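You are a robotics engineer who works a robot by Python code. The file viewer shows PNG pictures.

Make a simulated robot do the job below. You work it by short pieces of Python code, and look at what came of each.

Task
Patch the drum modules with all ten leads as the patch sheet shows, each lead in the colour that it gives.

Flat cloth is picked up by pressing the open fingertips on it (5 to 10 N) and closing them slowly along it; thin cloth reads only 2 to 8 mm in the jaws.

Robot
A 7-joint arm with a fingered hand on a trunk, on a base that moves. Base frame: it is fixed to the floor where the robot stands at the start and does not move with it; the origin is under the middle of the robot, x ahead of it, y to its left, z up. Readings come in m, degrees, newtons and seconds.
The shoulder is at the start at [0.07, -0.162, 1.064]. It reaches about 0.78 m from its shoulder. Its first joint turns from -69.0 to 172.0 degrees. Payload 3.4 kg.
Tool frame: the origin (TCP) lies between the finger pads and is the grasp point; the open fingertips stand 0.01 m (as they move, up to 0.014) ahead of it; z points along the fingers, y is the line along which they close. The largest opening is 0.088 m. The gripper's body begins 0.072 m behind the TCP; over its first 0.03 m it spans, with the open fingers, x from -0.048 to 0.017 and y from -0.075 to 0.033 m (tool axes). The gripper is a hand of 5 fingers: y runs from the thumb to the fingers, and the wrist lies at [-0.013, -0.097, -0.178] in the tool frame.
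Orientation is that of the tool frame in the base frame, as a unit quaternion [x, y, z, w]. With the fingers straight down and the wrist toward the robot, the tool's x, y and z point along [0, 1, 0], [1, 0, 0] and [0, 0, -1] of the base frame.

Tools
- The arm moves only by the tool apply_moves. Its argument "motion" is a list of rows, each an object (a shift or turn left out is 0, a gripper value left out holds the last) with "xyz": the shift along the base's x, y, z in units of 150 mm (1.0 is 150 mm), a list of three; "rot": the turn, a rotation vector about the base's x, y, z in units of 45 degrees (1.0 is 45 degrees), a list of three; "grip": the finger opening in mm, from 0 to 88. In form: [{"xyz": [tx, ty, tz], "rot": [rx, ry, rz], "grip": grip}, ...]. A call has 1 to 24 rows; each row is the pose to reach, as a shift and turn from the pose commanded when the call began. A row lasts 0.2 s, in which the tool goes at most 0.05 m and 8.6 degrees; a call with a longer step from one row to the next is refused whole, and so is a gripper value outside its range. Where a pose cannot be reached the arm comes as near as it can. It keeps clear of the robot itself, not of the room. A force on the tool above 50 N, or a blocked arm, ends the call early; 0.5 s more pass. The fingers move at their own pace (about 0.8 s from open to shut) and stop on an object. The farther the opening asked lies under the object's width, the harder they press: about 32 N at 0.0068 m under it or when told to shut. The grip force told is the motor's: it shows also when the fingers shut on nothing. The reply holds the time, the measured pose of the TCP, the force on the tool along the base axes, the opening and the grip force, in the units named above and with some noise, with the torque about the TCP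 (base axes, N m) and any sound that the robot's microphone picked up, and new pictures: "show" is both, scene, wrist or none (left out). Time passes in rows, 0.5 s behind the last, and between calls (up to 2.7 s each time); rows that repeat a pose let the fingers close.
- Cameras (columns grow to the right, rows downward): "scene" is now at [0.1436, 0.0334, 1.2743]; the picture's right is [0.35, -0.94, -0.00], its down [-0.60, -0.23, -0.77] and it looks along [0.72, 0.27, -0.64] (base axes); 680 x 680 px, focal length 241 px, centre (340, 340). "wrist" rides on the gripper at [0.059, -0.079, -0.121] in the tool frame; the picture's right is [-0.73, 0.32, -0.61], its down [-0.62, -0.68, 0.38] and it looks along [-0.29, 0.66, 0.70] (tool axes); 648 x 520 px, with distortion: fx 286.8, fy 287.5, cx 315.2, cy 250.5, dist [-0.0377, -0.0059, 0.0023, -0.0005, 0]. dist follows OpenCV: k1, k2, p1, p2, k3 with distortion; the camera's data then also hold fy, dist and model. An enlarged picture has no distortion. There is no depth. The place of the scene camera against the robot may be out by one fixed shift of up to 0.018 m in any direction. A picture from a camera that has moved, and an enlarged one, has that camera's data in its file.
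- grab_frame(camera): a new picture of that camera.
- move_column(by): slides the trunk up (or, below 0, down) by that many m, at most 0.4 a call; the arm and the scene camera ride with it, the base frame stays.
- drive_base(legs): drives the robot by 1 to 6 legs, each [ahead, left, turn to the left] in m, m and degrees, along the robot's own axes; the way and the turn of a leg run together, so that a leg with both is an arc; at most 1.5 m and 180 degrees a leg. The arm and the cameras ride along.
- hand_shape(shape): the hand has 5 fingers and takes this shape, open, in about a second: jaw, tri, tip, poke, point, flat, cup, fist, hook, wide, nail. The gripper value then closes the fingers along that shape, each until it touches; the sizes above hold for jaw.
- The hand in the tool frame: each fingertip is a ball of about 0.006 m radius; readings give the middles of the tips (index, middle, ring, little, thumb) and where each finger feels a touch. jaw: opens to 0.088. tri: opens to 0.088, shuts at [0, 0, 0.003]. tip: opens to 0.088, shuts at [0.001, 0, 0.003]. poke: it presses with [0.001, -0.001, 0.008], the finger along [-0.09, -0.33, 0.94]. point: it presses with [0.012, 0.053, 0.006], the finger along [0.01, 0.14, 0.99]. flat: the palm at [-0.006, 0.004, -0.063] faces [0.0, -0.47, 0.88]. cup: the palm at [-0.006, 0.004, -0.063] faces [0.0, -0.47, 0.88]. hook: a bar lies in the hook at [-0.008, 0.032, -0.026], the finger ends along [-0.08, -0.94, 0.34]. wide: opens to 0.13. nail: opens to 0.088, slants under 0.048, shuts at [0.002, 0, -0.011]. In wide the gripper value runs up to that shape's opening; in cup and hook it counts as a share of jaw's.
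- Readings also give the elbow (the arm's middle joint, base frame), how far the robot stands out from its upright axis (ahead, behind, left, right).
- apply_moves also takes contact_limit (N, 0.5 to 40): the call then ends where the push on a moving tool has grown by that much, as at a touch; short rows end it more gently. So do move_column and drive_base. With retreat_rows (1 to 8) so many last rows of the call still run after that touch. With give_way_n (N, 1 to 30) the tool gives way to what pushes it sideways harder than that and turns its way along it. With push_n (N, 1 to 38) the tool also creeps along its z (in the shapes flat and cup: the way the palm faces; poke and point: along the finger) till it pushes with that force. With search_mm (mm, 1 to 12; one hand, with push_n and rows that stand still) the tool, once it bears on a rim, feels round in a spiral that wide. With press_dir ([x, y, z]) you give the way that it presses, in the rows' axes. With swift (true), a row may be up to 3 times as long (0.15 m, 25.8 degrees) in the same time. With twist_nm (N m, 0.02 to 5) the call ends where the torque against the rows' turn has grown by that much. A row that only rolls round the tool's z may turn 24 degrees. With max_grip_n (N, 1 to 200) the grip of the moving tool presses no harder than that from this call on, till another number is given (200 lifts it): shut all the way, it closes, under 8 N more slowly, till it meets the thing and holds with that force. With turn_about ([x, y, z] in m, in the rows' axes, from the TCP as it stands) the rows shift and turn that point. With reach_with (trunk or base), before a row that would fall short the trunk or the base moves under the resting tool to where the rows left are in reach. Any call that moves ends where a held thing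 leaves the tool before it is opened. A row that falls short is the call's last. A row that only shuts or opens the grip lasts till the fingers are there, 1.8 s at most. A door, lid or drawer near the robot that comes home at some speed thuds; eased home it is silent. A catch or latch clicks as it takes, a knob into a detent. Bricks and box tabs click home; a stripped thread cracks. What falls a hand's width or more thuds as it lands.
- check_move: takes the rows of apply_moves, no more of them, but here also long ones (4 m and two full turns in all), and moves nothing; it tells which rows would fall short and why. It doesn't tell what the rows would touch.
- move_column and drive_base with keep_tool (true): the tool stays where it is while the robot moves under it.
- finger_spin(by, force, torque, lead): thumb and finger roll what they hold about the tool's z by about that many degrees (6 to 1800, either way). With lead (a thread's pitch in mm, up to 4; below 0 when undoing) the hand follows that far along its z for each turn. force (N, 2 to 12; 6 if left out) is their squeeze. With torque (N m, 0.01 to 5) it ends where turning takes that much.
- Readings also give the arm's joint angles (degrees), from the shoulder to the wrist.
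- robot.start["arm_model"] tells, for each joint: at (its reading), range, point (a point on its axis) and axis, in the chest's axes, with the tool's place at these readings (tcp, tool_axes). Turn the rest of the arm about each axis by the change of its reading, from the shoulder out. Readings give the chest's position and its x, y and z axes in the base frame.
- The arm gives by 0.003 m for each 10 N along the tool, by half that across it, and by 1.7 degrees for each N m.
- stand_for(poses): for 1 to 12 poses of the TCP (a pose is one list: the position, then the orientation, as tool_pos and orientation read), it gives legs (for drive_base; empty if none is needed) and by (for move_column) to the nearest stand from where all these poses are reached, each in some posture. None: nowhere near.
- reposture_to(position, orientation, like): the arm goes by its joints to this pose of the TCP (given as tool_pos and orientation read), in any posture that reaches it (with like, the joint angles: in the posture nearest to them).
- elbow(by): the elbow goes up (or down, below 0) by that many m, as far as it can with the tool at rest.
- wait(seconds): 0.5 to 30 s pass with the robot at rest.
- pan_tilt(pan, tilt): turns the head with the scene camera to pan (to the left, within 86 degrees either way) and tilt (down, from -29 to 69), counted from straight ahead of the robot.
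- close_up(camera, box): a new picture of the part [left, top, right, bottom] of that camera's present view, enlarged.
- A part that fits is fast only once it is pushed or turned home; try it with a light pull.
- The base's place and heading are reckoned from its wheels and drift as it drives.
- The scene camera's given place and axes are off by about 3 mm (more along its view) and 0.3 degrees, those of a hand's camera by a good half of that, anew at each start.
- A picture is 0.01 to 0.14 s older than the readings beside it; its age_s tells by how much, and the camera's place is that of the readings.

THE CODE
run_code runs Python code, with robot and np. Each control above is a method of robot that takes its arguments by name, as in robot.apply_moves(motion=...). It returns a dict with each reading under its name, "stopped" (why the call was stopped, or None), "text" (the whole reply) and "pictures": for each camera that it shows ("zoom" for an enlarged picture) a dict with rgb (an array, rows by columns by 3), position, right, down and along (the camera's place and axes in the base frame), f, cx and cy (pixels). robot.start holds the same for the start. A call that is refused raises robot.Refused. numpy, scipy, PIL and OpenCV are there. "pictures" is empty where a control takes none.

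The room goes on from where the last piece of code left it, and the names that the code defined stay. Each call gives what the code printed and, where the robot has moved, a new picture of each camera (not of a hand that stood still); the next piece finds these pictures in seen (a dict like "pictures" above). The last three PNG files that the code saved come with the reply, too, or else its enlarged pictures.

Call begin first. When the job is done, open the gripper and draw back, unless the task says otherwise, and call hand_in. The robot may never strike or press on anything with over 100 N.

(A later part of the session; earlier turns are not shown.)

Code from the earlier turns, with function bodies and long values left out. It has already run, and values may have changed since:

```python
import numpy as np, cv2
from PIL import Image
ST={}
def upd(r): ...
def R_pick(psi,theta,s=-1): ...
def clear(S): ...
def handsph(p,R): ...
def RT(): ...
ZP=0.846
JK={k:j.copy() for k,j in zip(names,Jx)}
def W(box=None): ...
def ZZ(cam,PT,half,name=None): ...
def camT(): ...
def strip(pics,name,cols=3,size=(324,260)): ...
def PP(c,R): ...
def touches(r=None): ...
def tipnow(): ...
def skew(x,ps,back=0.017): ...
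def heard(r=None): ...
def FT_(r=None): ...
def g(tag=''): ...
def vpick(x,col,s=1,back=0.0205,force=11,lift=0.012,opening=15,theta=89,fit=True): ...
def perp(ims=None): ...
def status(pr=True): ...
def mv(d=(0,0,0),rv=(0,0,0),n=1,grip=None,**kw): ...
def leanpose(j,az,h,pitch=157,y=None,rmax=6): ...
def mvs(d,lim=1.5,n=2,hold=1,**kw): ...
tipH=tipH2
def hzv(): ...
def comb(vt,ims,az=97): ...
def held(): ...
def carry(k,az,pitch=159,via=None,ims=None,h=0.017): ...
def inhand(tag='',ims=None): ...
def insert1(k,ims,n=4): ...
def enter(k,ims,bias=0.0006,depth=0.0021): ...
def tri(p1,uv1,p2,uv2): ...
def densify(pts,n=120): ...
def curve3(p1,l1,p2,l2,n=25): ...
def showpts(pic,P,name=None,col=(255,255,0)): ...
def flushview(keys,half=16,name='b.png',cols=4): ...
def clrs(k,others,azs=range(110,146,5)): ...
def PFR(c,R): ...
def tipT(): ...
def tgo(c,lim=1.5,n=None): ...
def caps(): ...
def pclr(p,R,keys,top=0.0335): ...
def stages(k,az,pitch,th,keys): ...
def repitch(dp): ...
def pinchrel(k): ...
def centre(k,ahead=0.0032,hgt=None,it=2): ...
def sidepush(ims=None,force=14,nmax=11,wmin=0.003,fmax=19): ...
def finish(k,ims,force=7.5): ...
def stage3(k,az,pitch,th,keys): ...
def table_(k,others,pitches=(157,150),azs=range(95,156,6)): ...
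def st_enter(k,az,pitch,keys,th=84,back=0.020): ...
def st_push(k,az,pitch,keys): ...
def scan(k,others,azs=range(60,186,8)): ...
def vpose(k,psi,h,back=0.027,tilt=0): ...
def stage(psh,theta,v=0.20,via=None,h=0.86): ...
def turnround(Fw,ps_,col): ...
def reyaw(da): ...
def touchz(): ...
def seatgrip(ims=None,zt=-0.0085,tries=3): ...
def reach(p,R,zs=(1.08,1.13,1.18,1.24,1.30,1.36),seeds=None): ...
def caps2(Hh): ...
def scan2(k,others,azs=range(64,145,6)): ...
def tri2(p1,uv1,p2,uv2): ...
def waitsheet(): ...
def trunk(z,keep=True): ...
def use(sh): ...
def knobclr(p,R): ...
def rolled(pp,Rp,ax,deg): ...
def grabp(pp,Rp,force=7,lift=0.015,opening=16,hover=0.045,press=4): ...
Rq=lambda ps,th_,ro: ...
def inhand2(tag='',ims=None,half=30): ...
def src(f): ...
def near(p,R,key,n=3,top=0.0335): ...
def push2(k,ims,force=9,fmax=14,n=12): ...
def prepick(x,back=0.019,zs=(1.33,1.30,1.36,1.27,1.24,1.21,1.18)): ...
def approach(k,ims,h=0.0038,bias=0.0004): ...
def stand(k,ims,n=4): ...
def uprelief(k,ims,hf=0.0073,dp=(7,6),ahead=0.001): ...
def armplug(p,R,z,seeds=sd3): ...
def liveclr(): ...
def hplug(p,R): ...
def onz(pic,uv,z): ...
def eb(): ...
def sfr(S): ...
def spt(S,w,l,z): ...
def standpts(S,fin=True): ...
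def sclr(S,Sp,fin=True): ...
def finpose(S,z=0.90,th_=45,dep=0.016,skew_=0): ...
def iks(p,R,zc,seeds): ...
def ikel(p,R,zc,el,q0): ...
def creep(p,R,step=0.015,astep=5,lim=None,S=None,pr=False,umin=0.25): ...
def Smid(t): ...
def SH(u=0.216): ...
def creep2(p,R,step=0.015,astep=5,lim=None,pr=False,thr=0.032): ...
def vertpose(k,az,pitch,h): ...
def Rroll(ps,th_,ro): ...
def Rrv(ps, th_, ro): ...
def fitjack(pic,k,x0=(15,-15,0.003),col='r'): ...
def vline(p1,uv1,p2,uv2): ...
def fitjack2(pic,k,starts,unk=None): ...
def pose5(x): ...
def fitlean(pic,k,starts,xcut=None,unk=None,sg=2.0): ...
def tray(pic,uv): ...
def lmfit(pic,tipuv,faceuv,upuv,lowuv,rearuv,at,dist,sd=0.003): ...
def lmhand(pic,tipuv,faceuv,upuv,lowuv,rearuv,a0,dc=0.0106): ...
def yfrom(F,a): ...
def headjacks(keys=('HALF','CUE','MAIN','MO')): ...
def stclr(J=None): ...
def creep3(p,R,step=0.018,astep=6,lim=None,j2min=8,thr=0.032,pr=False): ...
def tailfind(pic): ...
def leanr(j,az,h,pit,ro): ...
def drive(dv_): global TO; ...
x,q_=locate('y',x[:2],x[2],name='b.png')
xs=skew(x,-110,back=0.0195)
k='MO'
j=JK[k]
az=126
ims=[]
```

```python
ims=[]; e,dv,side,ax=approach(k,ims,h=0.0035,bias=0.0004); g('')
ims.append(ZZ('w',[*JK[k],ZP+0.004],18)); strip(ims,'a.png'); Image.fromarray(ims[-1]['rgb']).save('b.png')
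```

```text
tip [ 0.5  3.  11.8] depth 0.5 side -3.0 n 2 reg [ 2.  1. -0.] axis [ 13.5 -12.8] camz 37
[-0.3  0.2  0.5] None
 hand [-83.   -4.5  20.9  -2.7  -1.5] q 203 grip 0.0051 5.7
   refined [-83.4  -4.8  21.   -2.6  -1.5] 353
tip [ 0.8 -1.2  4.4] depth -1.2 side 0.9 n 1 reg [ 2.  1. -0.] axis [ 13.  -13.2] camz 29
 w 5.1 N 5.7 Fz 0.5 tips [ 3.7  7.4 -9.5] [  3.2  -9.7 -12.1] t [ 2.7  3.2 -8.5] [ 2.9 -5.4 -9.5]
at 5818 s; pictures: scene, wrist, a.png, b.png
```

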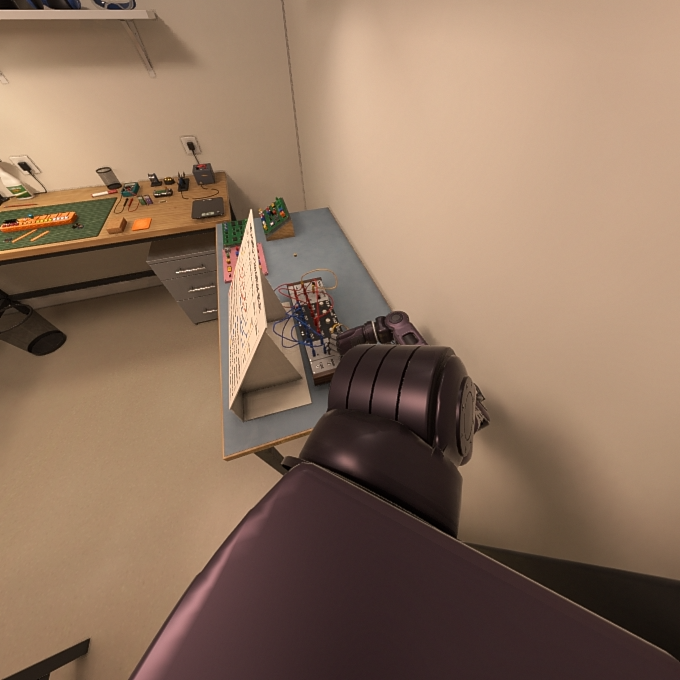

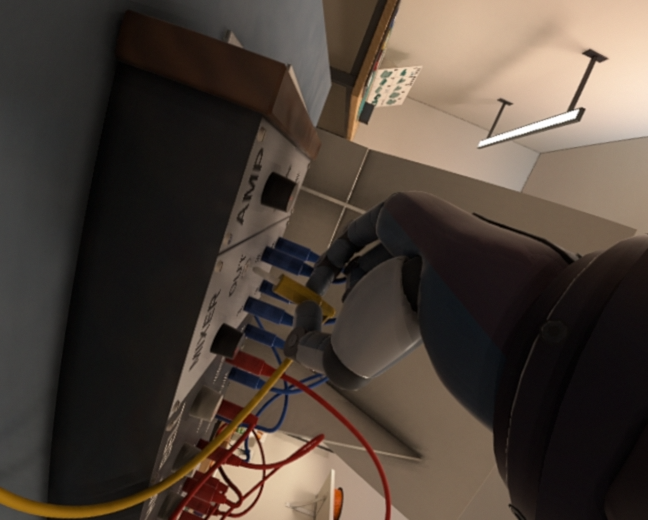

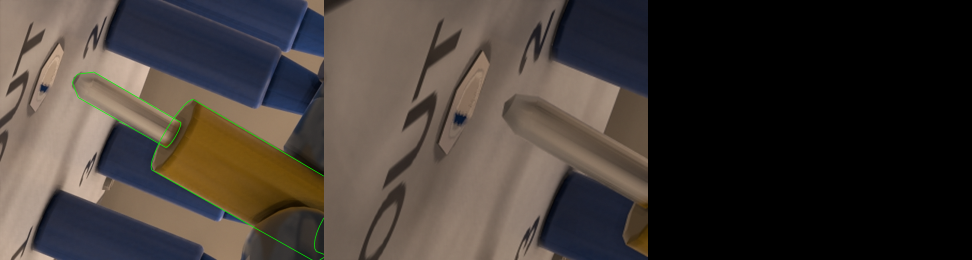

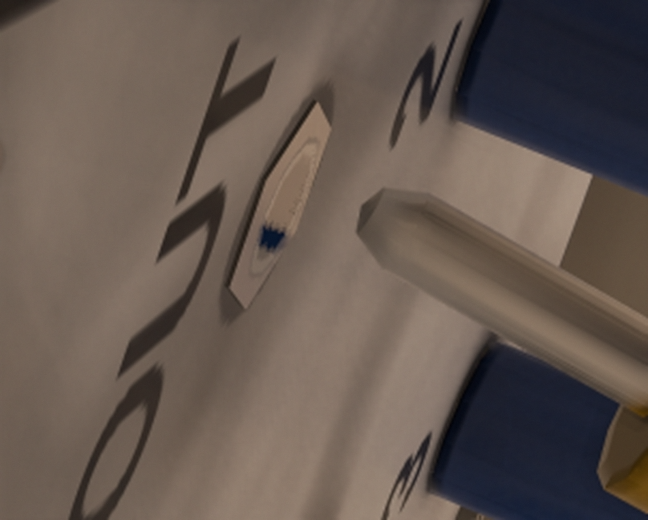

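```python
ims=[]; mvs(-side*0.0009+dv*0.0011+[0,0,-0.0013],lim=0); print(FT_().round(1)); ims.append(ZZ('w',[*JK[k],ZP+0.004],18)); e,dv,side,ax=tipH(k)
r=mv([0,0,-0.0012],n=2); print(FT_().round(1),r['grip_width'],end=' | '); ims.append(ZZ('w',[*JK[k],ZP+0.004],18))
g(''); strip(ims,'a.png'); Image.fromarray(ims[-1]['rgb']).save('b.png')
```

```text
[-0.4 -0.3  0. ]
tip [0.8 0.6 2.4] depth -0.5 side -0.8 n 1 reg [ 2.  1. -0.] axis [ 13.1 -13.2] camz 28
[-0.5 -0.6 -0.3] 0.0051 |  w 5.1 N 5.7 Fz -0.3 tips [ 3.7  7.4 -9.5] [  3.2  -9.7 -12.1] t [ 3.4  3.1 -8.8] [ 3.2 -5.8 -9.8]
at 5819 s; pictures: scene, wrist, a.png, b.png
```

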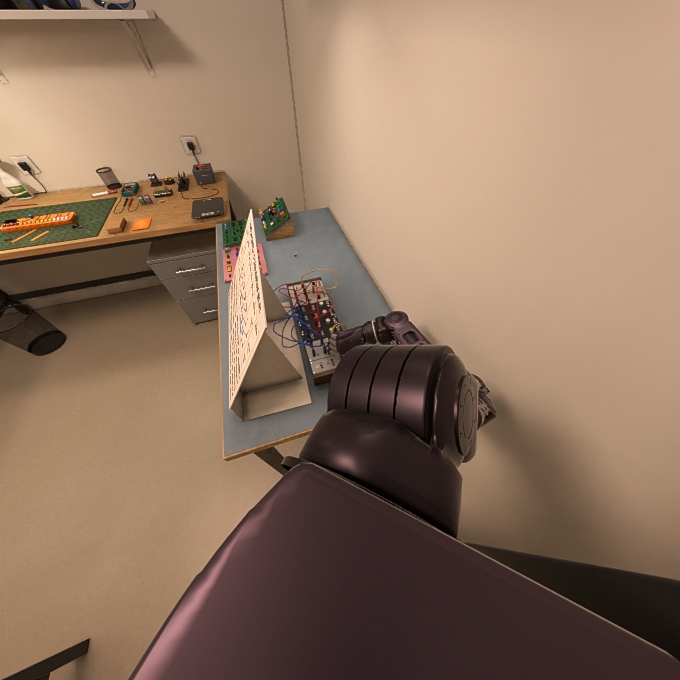

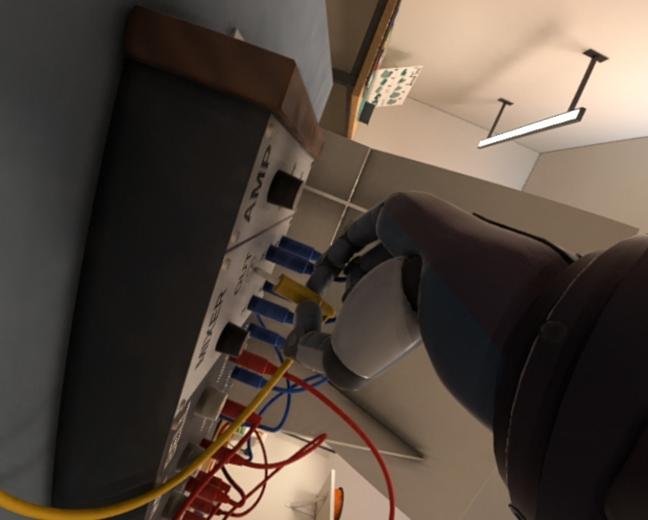

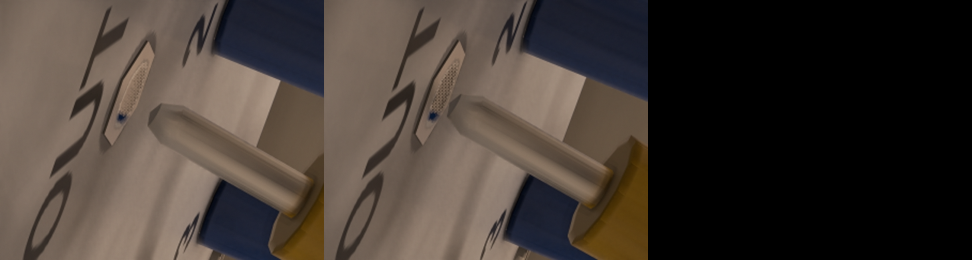

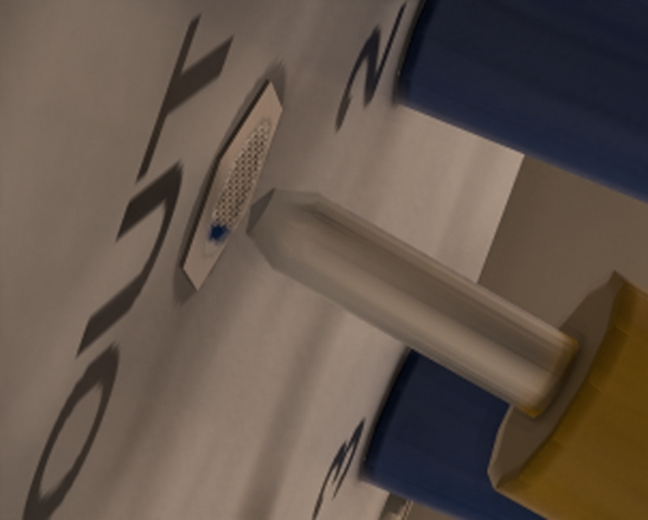

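```python
ims=[]
for d in (side*0.0005+dv*0.0003+[0,0,-0.0012],np.array([0,0,-0.0012]),np.array([0,0,-0.0008])):
    r=mv(d,n=2); print(FT_().round(1),r['grip_width'],end=' | '); ims.append(ZZ('w',[*JK[k],ZP+0.004],18))
    if r['force'][2]>1.5: break
g(''); eb(); strip(ims,'a.png'); Image.fromarray(ims[-1]['rgb']).save('b.png')
```

```text
[ 0.  -0.7 -0.4] 0.0051 | [ 0.3 -0.  -0.9] 0.0051 | [-0.3  0.2 -1.1] 0.0051 |  w 5.1 N 5.6 Fz -1.1 tips [ 3.7  7.4 -9.5] [  3.2  -9.7 -12.1] t [ 3.4  3.1 -8.9] [  3.1  -5.5 -10.3]
elbow [ 0.502 -0.116  1.026] [ -31.   27.   46.   83.  114.  -72. -167.] 1.265 None []
at 5822 s; pictures: scene, wrist, a.png, b.png
```

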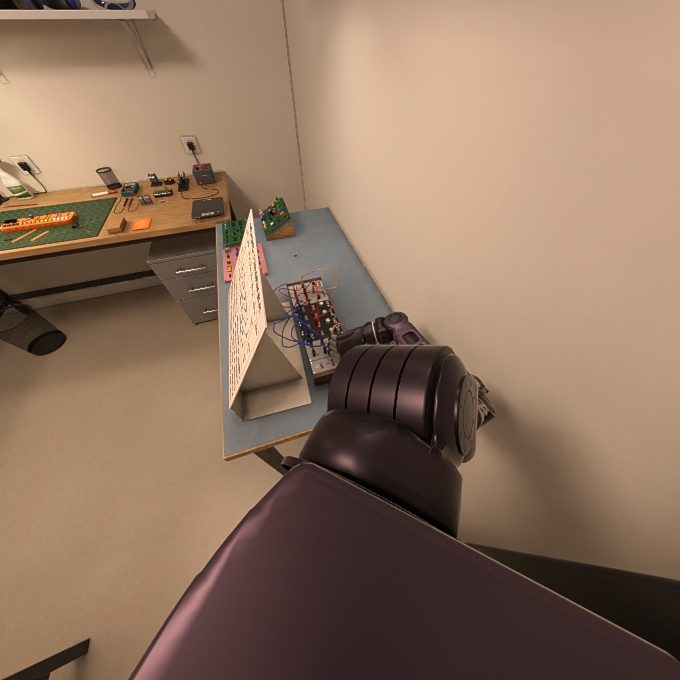

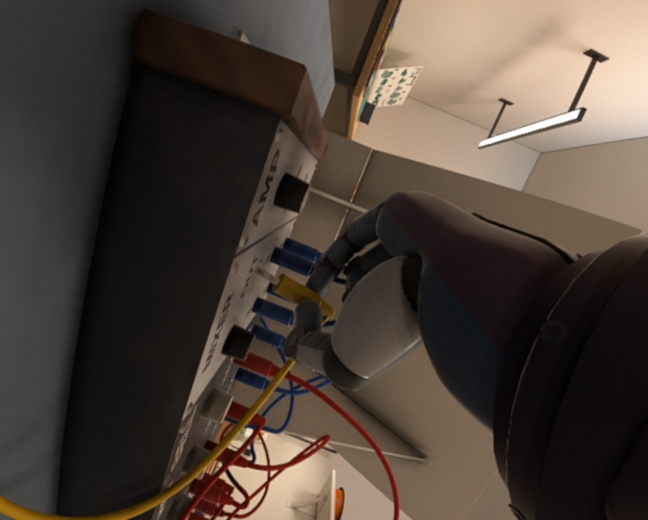

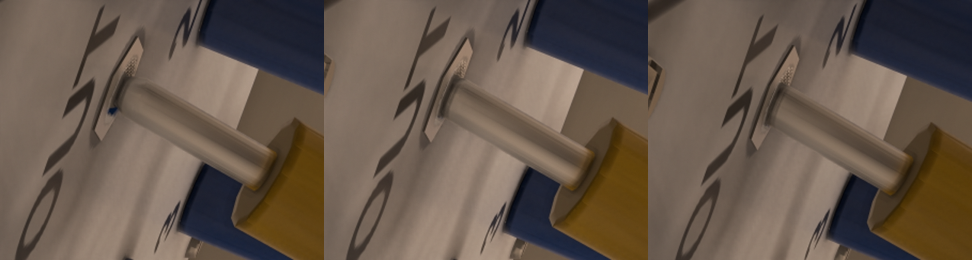

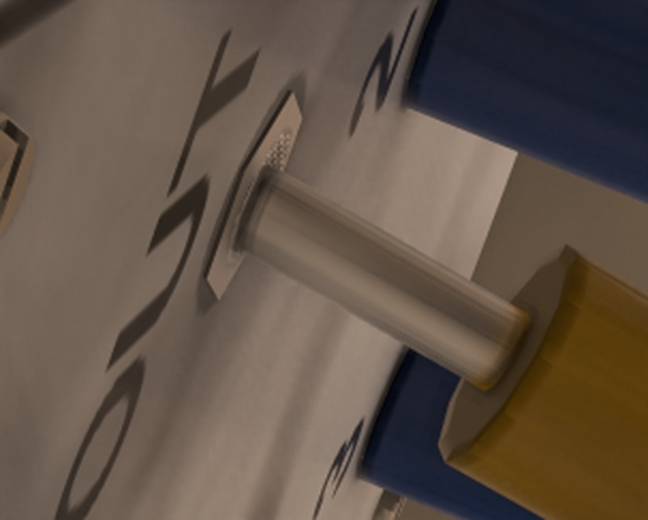

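```python
ims=[]; tp,aw=tipnow(); hd=aw[:2]/np.linalg.norm(aw[:2]); tot=np.linalg.norm(aw[:2])*0.0345; print(hd,tot)
def tz():
    import re
    t=re.findall(r'\[([-\d.e]+), ([-\d.e]+), ([-\d.e]+)\]',touches()); return np.mean([float(a[2]) for a in t])*1000 if t else 0
for dh,dz in [(tot/4,-0.0002),(tot/4,-0.0003),(tot/4,-0.0004),(tot/4,-0.0006),(0.0005,-0.0011),(0,-0.0011)]:
    r=mv(np.r_[hd*dh,dz],n=2); print(FT_().round(1),end=' '); g(''); ims.append(W([225,235,345,331]))
    if r['grip_width']<0.0025 or r['force'][2]>4.5 or tz()>-6.3: break
eb(); pinchrel(k); strip(ims,'a.png'); Image.fromarray(ZZ('w',[*JK[k],ZP+0.004],18)['rgb']).save('b.png')
```

```text
[ 0.7014 -0.7128] 0.01108256962206138
[-0.5  1.3  1.5]  w 5.1 N 5.8 Fz 1.5 tips [ 3.7  7.4 -9.5] [  3.2  -9.7 -12.1] t [ 3.1  3.2 -9.1] [ 3.6 -5.9 -9.6]
[-0.5 -0.1  1. ]  w 5.1 N 5.8 Fz 1.0 tips [ 3.7  7.4 -9.5] [  3.2  -9.7 -12.1] t [ 2.7  2.7 -9.9] [  2.1  -5.8 -10.1]
[-0.1  1.9  2.4]  w 5.0 N 5.7 Fz 2.4 tips [ 3.7  7.4 -9.5] [  1.8 -10.1 -11.1] t [ 3.4  3.1 -8.4] [  3.1  -5.4 -10.3]
[-0.6  0.1  1.9]  w 5.0 N 5.8 Fz 1.9 tips [ 3.7  7.4 -9.5] [  1.8 -10.1 -11.1] t [ 2.3  3.3 -9.4] [ 2.2 -6.3 -8.9]
[0.5 0.3 2.6]  w 5.0 N 6.0 Fz 2.6 tips [ 3.7  7.4 -9.5] [  1.8 -10.1 -11.1] t [ 3.7  2.9 -9.2] [ 3.6 -6.1 -8.7]
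[ 0.  -0.9  3.7]  w 5.1 N 5.9 Fz 3.7 tips [ 3.7  7.4 -9.5] [  1.8 -10.1 -11.1] t [ 3.   3.4 -8.1] [ 2.8 -5.6 -8.7]
elbow [ 0.501 -0.122  1.022] [ -32.   26.   47.   83.  114.  -72. -168.] 1.265 None []
n 0 jack ahead 1.4 side -2.0 pinch height 29.1
at 5826 s; pictures: scene, wrist, a.png, b.png
```

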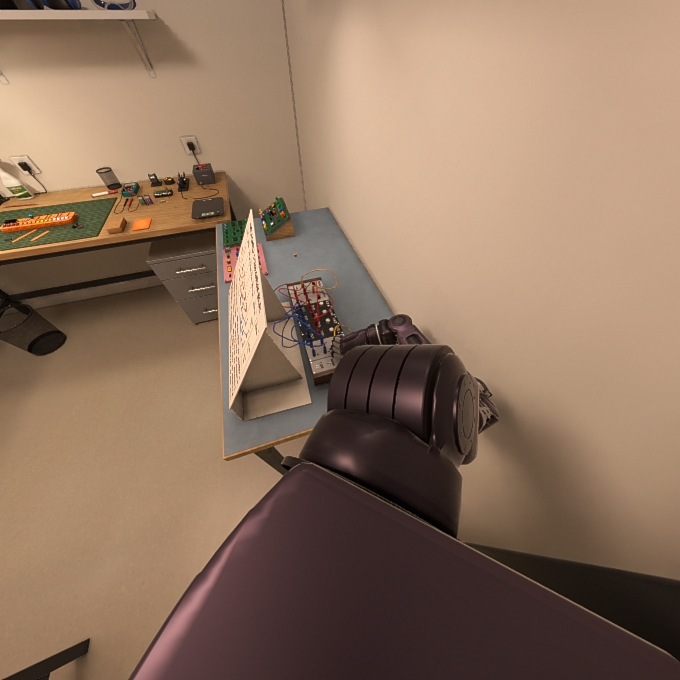

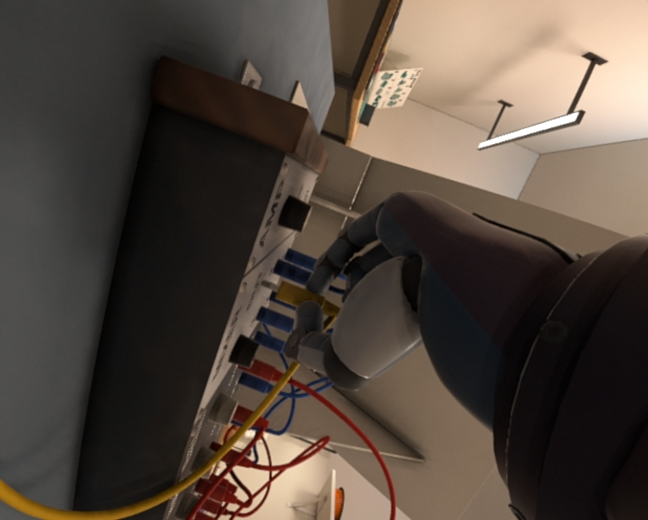

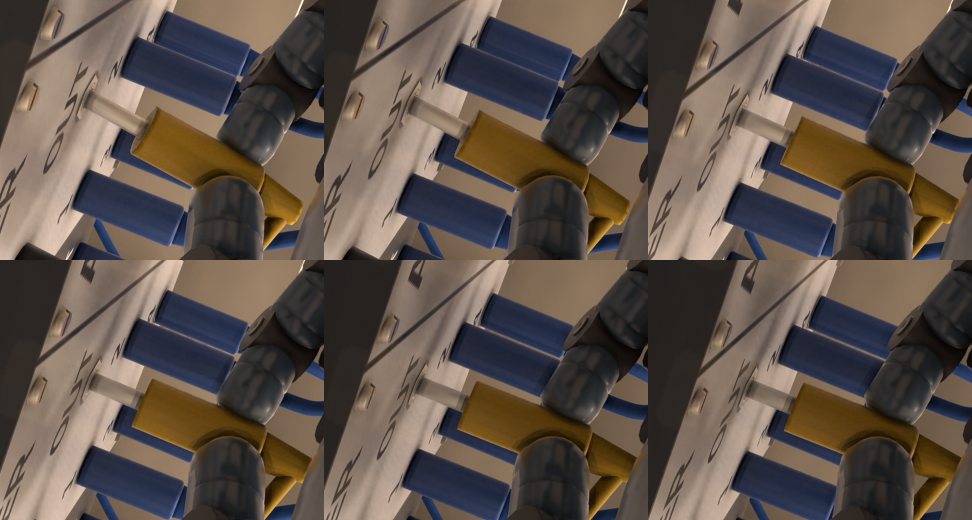

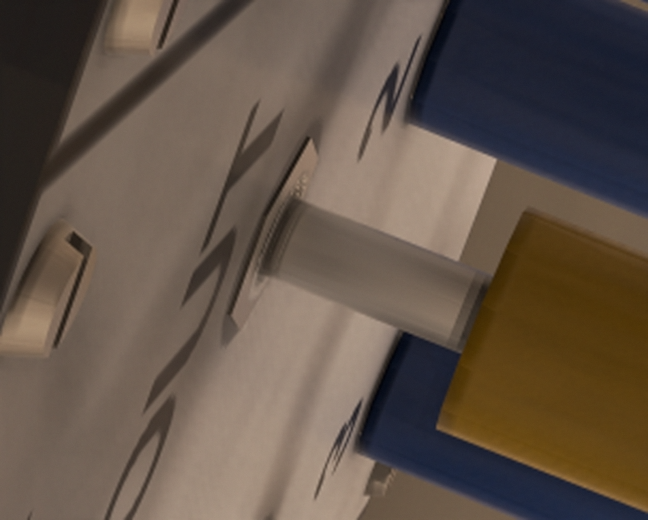

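```python
p0,R0=camT()
for dz in (0,0.002,0.004,0.006): print(dz,round(knobclr(p0-[0,0,dz],R0)*1000,1),round(pclr(p0-[0,0,dz],R0,['2'])['2']*1000,1),clear(handsph(p0-[0,0,dz],R0))['case'])
ims=[]
for i in range(3):
    if knobclr(camT()[0]-[0,0,0.0012],R0)<0.0005: break
    r=mv([0.0003,-0.0003,-0.0012],n=2); print(FT_().round(1),heard(),end=' '); g(''); ims.append(W([225,235,345,331]))
    if r['grip_width']<0.0025 or r['force'][2]>7 or tz()>-6.5: break
if ims: strip(ims,'a.png')
Image.fromarray(ZZ('w',[*JK[k],ZP+0.004],18)['rgb']).save('b.png')
```

```text
0 17.7 14.6 0.024
0.002 16.7 14.6 0.022
0.004 15.0 14.6 0.02
0.006 13.4 13.1 0.018
[0.2 0.4 2.2] []  w 5.1 N 5.7 Fz 2.2 tips [ 3.7  7.4 -9.5] [  1.8 -10.1 -11.1] t [ 3.2  3.1 -8.3] [ 2.1 -5.9 -9.3]
[-0.9 -0.   2.2] []  w 5.1 N 6.0 Fz 2.2 tips [ 3.7  7.4 -9.5] [  1.8 -10.1 -11.1] t [ 4.9  2.3 -8.6] [ 1.9 -6.  -8.9]
[-0.  -0.2  3.9] []  w 5.1 N 6.2 Fz 3.9 tips [ 3.7  7.4 -9.5] [  1.8 -10.1 -11.1] t [ 3.6  2.5 -8. ] [ 1.7 -5.6 -9.7]
at 5828 s; pictures: scene, wrist, a.png, b.png
```

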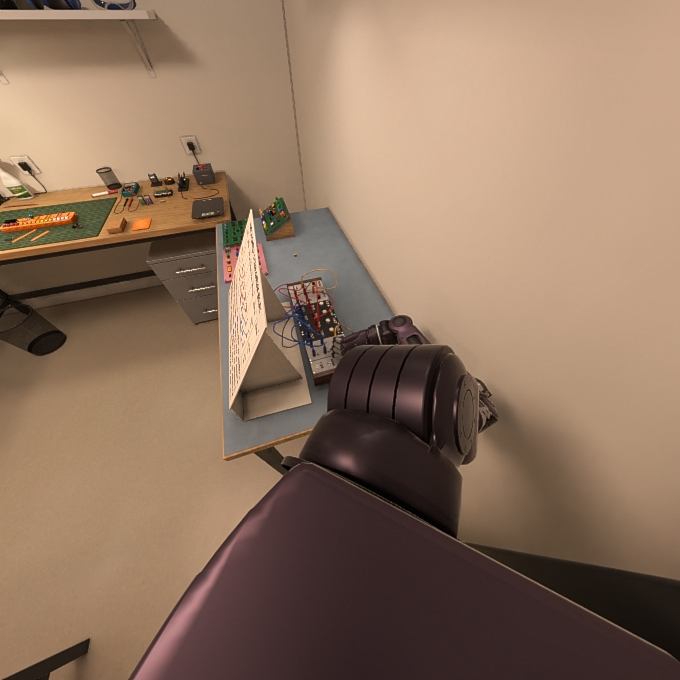

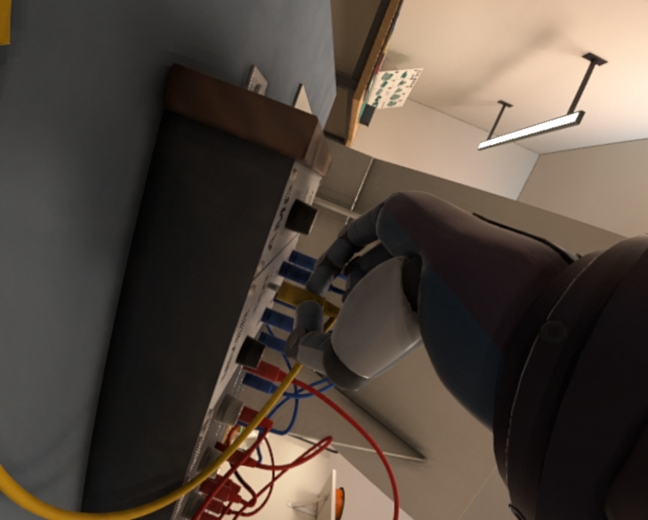

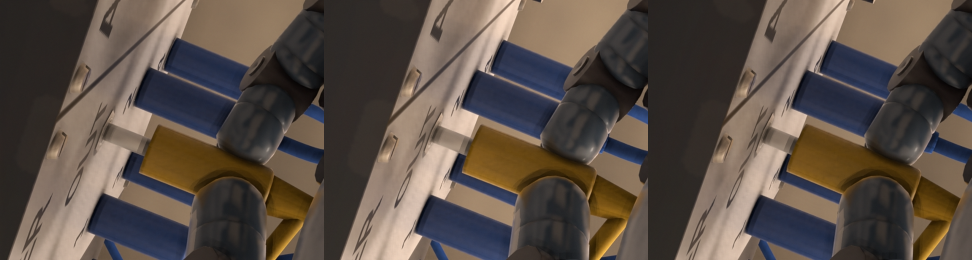

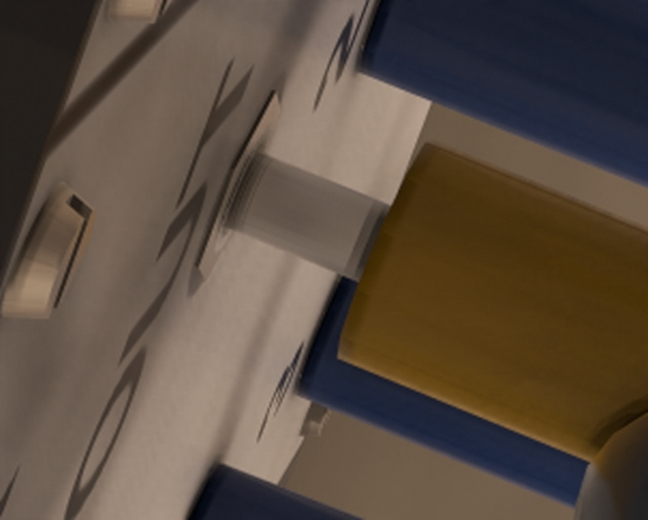

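```python
ims=[]; r=mv(grip=0,n=4,max_grip_n=10); g('firm'); snap=False; after=0
for i in range(10):
    r=mv([0,0,-0.0012],n=2); print(i,FT_().round(1),heard(),end=' '); g('')
    if heard(): snap=True
    elif snap: after+=1
    if i%2 or snap: ims.append(W([225,235,345,331]))
    if snap and (r['force'][2]>10.5 and after>=1 or after>=3): break
    if r['grip_width']<0.0025 or r['force'][2]>14 or tz()>-6.3 or np.hypot(*FT_()[:2])>4.5: break
print('snap',snap); eb(); strip(ims,'a.png'); Image.fromarray(ZZ('w',[*JK[k],ZP+0.004],18)['rgb']).save('b.png')
```

```text
firm w 3.8 N 10.3 Fz 2.7 tips [  2.5   6.7 -10.4] [  3.1  -9.5 -12.2] t [ 2.5  3.1 -6.5] [ 2.5 -5.5 -8.1]
0 [-1.   0.7  3.7] []  w 3.8 N 10.0 Fz 3.7 tips [  2.5   6.7 -10.4] [  3.1  -9.5 -12.2] t [ 4.2  3.  -6.1] [ 3.3 -6.4 -8. ]
1 [0.4 0.3 6.4] []  w 3.6 N 9.6 Fz 6.4 tips [  2.5   6.7 -10.4] [  3.1  -9.5 -12.2] t [ 2.9  3.6 -6.7] [ 3.6 -6.1 -7.9]
2 [1.  0.2 5.2] []  w 3.6 N 10.1 Fz 5.2 tips [  2.5   6.7 -10.4] [  3.1  -9.5 -12.2] t [ 3.1  2.5 -7.1] [ 3.5 -6.1 -7.8]
3 [-0.6  0.9  6.6] []  w 3.6 N 9.6 Fz 6.6 tips [  2.5   6.7 -10.4] [  3.1  -9.5 -12.2] t [ 2.9  2.8 -6.8] [ 3.3 -5.8 -8.2]
4 [ 0.3 -0.4  5.5] []  w 3.6 N 10.4 Fz 5.5 tips [  2.5   6.7 -10.4] [  3.1  -9.5 -12.2] t [ 3.2  3.5 -6.9] [ 3.2 -6.6 -7.3]
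5 [0.1 0.4 6.4] []  w 3.5 N 10.6 Fz 6.4 tips [  2.5   6.7 -10.4] [  2.8 -10.5 -11.9] t [ 2.2  3.4 -6.6] [ 2.9 -5.7 -7.7]
6 [-0.3  1.   8. ] []  w 3.5 N 10.0 Fz 8.0 tips [  2.5   6.7 -10.4] [  2.8 -10.5 -11.9] t [ 1.6  2.7 -6.3] [ 2.9 -5.4 -6.9]
7 [0.7 0.5 6.5] []  w 3.5 N 9.6 Fz 6.5 tips [  2.5   6.7 -10.4] [  2.8 -10.5 -11.9] t [ 1.8  2.6 -6.8] [ 4.5 -6.6 -7.2]
8 [ 0.4 -0.2  7.1] []  w 3.5 N 10.0 Fz 7.1 tips [  2.5   6.7 -10.4] [  2.8 -10.5 -11.9] t [ 3.1  3.2 -6.4] [ 2.7 -5.9 -7.7]
9 [0.5 0.6 7.8] []  w 3.5 N 10.0 Fz 7.8 tips [  2.5   6.7 -10.4] [  2.8 -10.5 -11.9] t [ 2.8  3.  -7.3] [ 3.7 -7.  -6.8]
snap False
elbow [ 0.492 -0.121  1.019] [ -30.   25.   46.   80.  114.  -73. -171.] 1.264 None []
at 5835 s; pictures: scene, wrist, a.png, b.png
```

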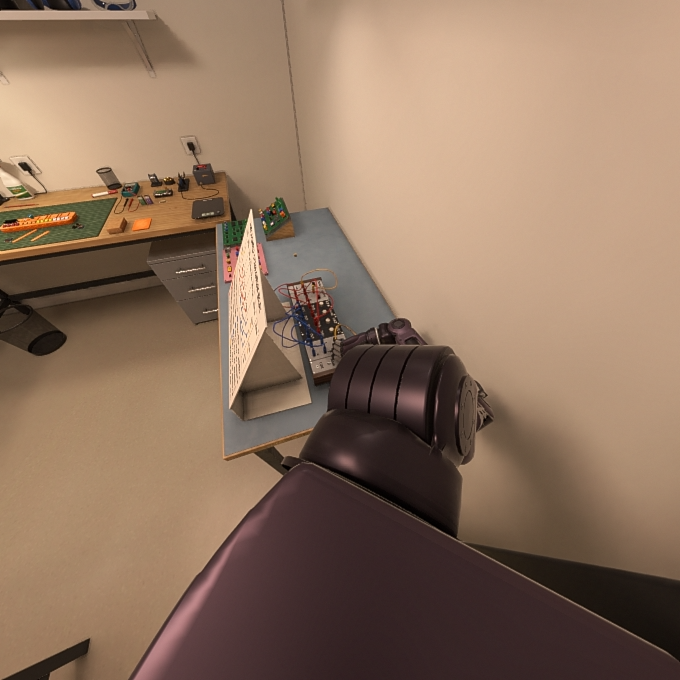

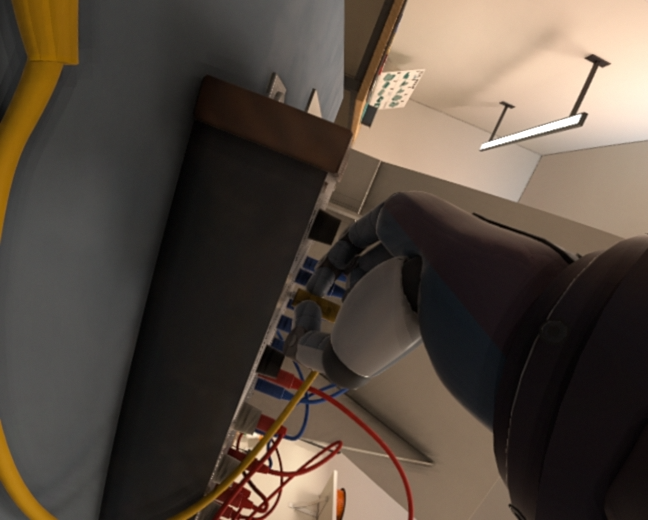

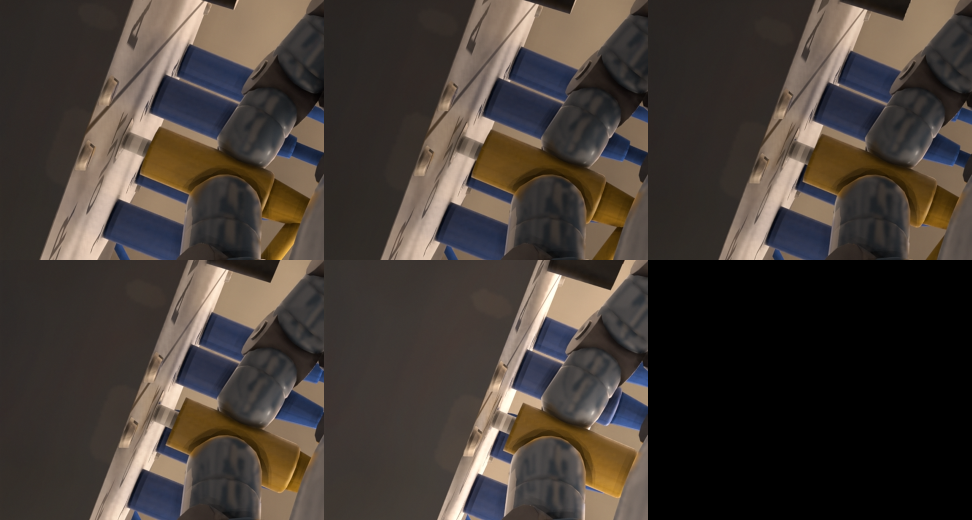

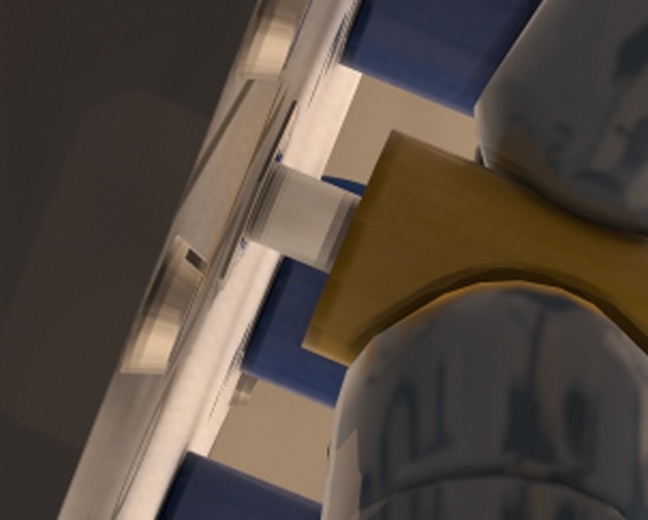

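```python
ims=[]; r=mv([0,0,0.002],n=2); r=mv(grip=11,n=3,max_grip_n=5); print(FT_().round(1))
for i in range(2):
    r=mvs([0,0,0.0075],lim=0,n=3); print(FT_().round(1),touches()); ims.append(W([225,235,345,331]))
upd(robot.elbow(by=-0.015)); eb()
for d_ in (6,6): repitch(d_); eb()
d=centre(k,ahead=0.0008,hgt=0.004+0.0282,it=3); pinchrel(k); pitch=180-np.degrees(np.arcsin(-RT().apply([0,0,1])[2]))
ST['y']=np.array([-(pitch-90),-1,0.027,-0.002,-0.001]); o=perp(ims); status(); ims.append(W([225,235,345,331])); strip(ims,'a.png'); Image.fromarray(ims[-1]['rgb']).save('b.png')
```

```text
[-0.3  0.7  0. ]
[0.1 0.5 0.5] none
[-0.1  0.   0.5] none
elbow [ 0.485 -0.128  1.01 ] [ -28.   23.   51.   83.  109.  -77. -166.] 1.263 None []
pitch 149.33048544310498
elbow [ 0.516 -0.122  1.037] [ -35.   29.   45.   87.  113.  -69. -161.] 1.263 None []
pitch 142.96804881875528
elbow [ 0.528 -0.11   1.051] [ -37.   32.   44.   89.  111.  -68. -153.] 1.263 None []
n 2 jack ahead 3.7 side -1.6 pinch height 32.4
n 2 jack ahead -0.0 side 0.2 pinch height 32.5
n 2 jack ahead 0.4 side -0.1 pinch height 32.3
n 2 jack ahead 0.4 side -0.1 pinch height 32.3
 hand [-52.   -0.9  28.3  -1.3   0.8] q 157 grip 0.0117 0.1
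outward offset mm 0.8 back 28.2
TCP [0.344 0.2   0.873] zc 1.26 J [ -36.   32.   43.   88.  111.  -68. -153.] arm {'wall': 0.021} hand {}
at 5846 s; pictures: scene, wrist, a.png, b.png
```

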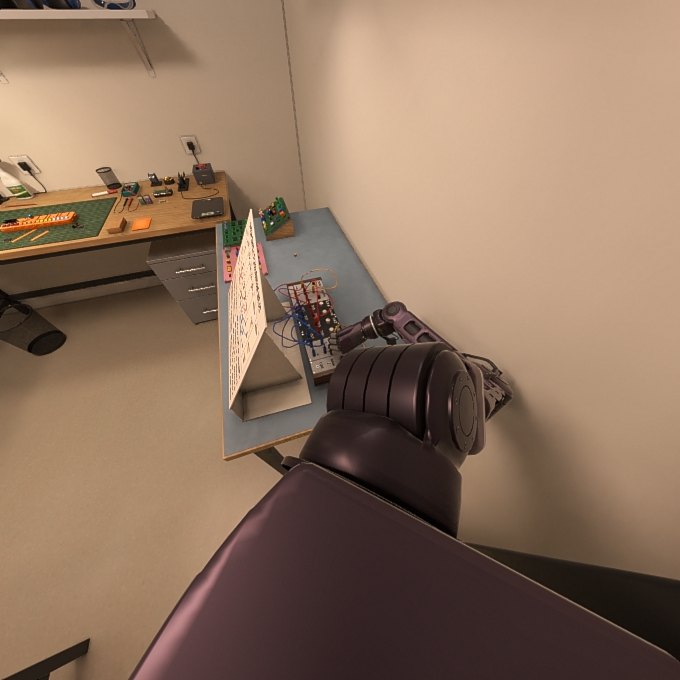

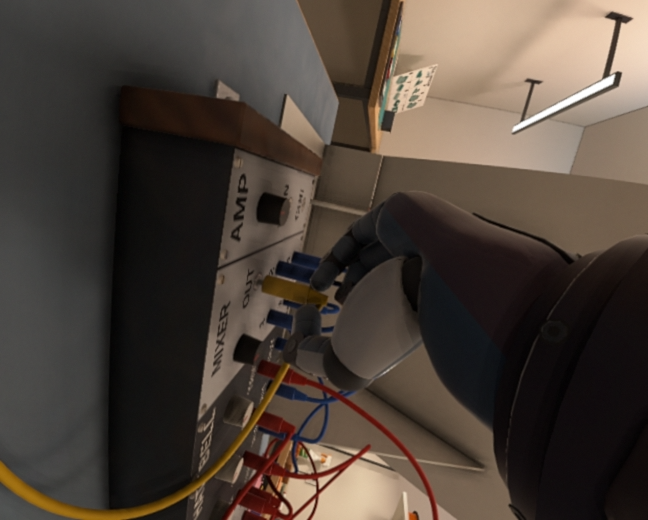

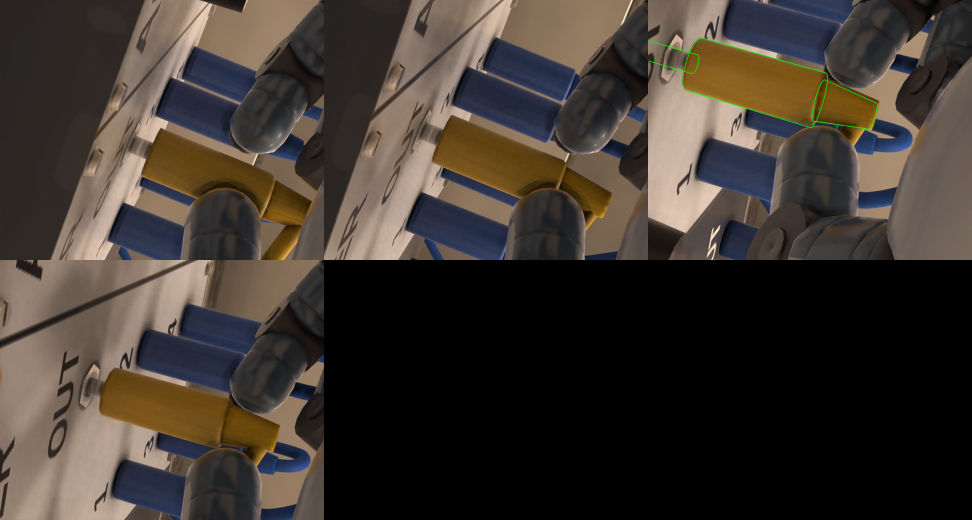

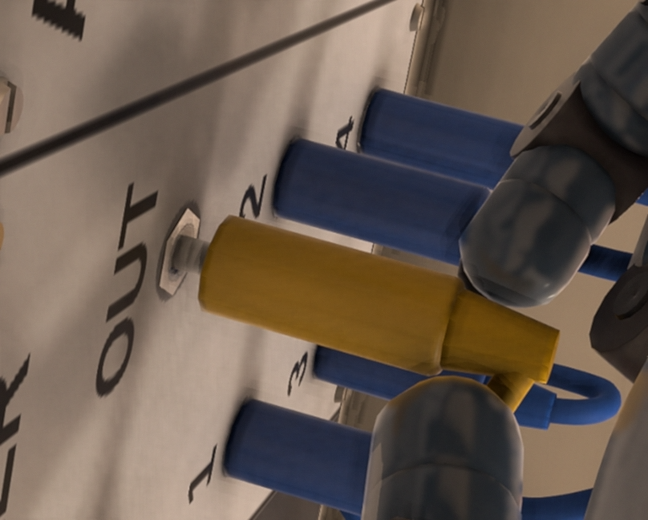

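```python
upd(robot.elbow(by=-0.02)); eb(); d=centre(k,ahead=0.0012,hgt=0.0322,it=2); ims=[]; o=perp(ims)
r=mv(grip=0,n=7,max_grip_n=4); g('closed'); print(FT_().round(1)); d=pinchrel(k); eb(); Image.fromarray(W([225,235,345,331])['rgb']).save('b.png')
```

```text
elbow [ 0.514 -0.11   1.036] [ -33.   30.   46.   88.  106.  -72. -152.] 1.263 None []
n 2 jack ahead 1.0 side -0.3 pinch height 31.9
 hand [-54.9  -3.3  27.7  -2.1   0.9] q 157 grip 0.0117 0.0
outward offset mm 1.4 back 27.5
closed w 3.1 N 4.2 Fz 1.1 tips [ 2.9  7.  -9.6] [  2.6  -9.2 -11.7] t [ 5.2  4.7 -7.3] [ 3.8 -5.4 -8.5]
[-1.4  0.4  1.1]
n 2 jack ahead 1.7 side 0.7 pinch height 31.7
elbow [ 0.514 -0.11   1.036] [ -33.   30.   46.   88.  106.  -72. -152.] 1.263 None []
at 5848 s; pictures: scene, wrist, b.png
```

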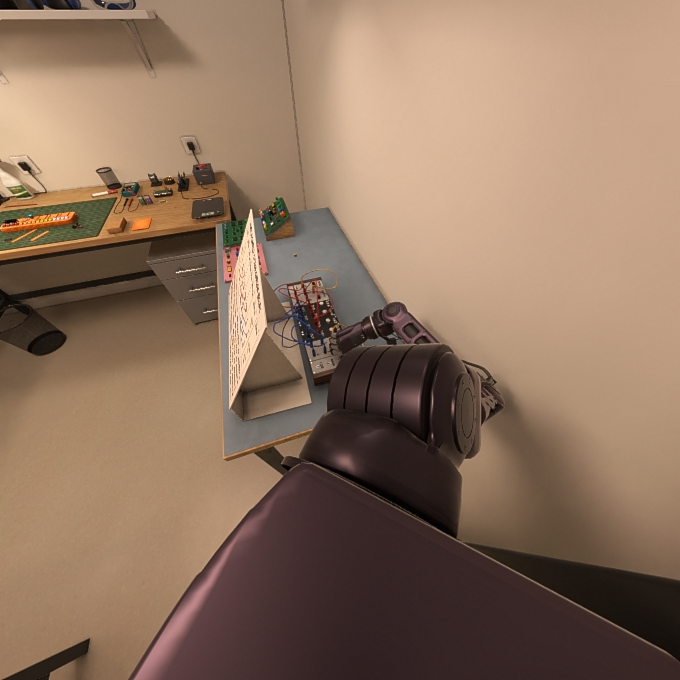

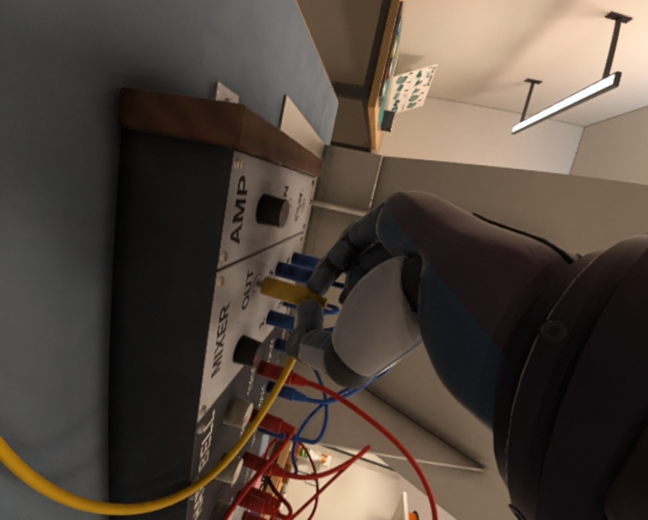

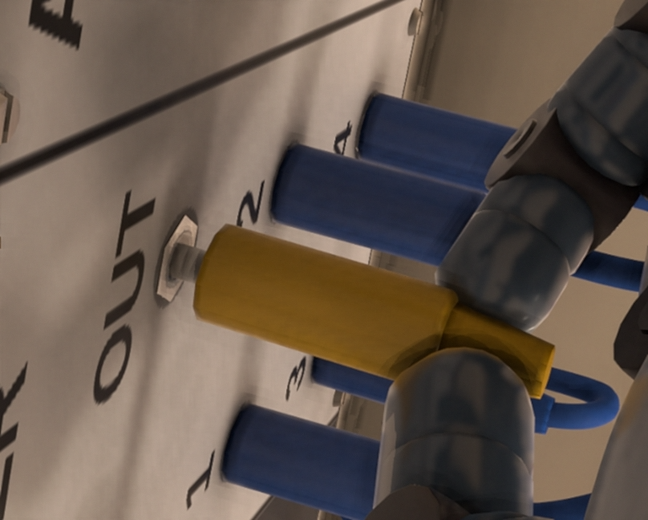

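```python
import inspect
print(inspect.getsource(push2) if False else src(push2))
ims=[]; ST['col']='y'; push2('MO',ims,force=9,n=14)
status()
```

```text
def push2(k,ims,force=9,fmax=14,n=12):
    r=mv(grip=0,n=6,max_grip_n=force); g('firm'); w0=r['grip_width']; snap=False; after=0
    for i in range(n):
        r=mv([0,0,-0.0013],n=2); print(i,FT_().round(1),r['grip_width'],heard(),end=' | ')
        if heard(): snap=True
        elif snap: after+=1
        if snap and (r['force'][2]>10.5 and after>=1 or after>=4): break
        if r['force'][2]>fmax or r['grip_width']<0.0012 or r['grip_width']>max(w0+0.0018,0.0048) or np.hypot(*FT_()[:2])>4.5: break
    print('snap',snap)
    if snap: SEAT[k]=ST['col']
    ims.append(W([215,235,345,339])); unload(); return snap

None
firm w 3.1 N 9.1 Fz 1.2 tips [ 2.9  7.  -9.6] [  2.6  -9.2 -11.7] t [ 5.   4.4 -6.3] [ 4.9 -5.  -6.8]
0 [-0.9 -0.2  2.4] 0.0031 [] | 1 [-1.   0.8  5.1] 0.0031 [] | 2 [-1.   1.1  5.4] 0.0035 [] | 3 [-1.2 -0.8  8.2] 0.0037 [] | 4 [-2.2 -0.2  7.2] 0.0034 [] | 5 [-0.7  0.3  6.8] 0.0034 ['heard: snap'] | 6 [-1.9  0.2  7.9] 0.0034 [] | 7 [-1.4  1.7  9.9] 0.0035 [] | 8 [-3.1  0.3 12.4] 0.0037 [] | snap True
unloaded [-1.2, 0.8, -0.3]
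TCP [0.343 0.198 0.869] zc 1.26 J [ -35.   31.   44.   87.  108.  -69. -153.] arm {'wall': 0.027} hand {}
at 5856 s; pictures: scene, wrist, 12140_zoom.png
```

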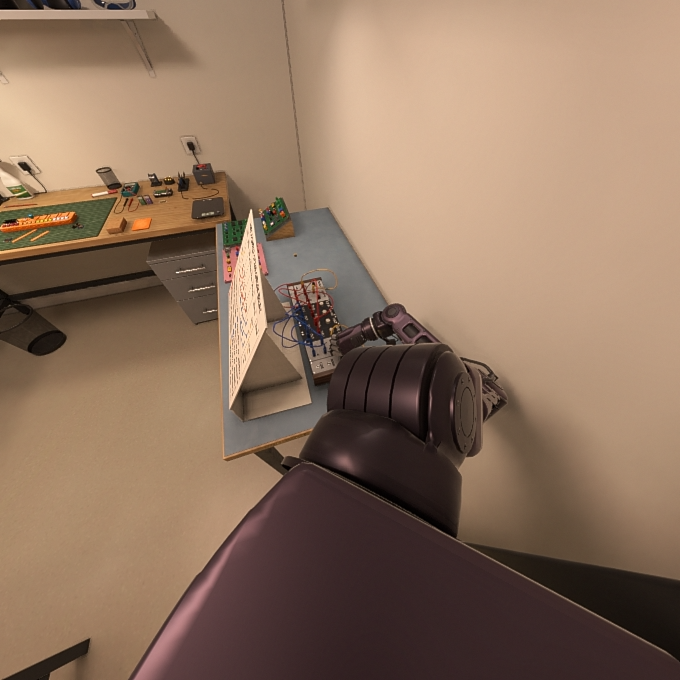

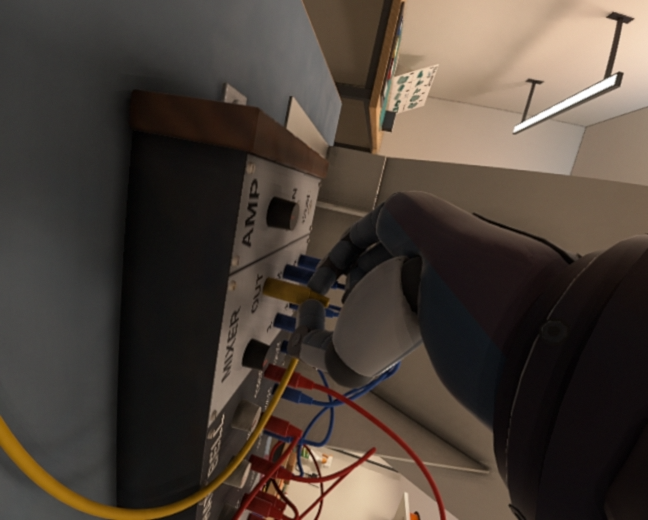

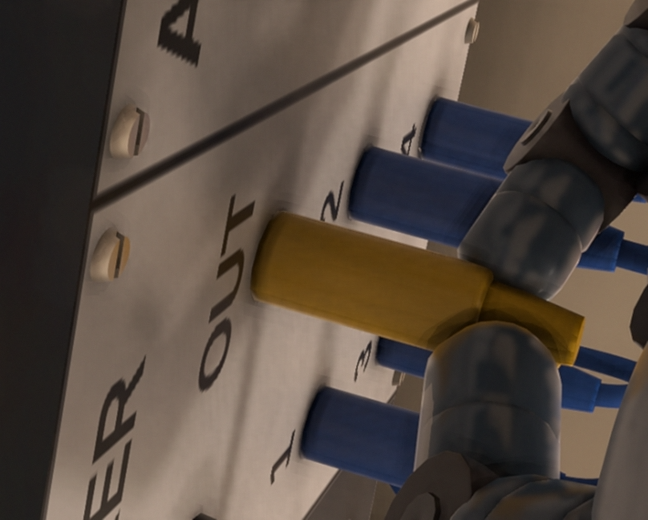

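```python
r=mv(grip=15,n=4); g('open')
upd(robot.elbow(by=-0.025)); print(eb(),FT_().round(1))
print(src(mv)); print(hzv())
for i in range(3):
    d=-hzv()*0.006+np.array([0,0,0.005])
    r=mv(list(d),n=2,contact_limit=3); print(i,FT_().round(1),r['stopped'],touches(),eb())
    if r['stopped']: break
status()
```

```text
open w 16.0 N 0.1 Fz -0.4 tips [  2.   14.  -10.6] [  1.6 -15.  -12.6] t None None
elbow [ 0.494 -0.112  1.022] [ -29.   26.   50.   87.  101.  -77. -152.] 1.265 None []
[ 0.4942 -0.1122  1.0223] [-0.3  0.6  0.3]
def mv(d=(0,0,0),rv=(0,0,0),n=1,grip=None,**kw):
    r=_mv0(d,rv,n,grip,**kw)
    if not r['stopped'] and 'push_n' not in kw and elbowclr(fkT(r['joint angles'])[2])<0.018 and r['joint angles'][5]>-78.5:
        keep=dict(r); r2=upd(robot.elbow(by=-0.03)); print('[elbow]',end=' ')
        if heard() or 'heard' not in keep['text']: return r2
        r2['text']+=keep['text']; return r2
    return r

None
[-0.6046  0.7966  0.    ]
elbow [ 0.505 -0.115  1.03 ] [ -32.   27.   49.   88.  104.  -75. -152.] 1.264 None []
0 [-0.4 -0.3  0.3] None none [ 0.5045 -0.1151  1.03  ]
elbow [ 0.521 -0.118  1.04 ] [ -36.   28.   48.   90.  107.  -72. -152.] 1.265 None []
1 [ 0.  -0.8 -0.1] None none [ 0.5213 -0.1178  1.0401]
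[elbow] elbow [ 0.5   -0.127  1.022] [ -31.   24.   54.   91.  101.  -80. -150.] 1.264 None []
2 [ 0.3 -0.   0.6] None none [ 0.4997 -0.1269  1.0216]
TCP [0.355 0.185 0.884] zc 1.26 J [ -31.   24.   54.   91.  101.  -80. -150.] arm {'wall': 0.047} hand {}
at 5862 s; pictures: scene, wrist
```

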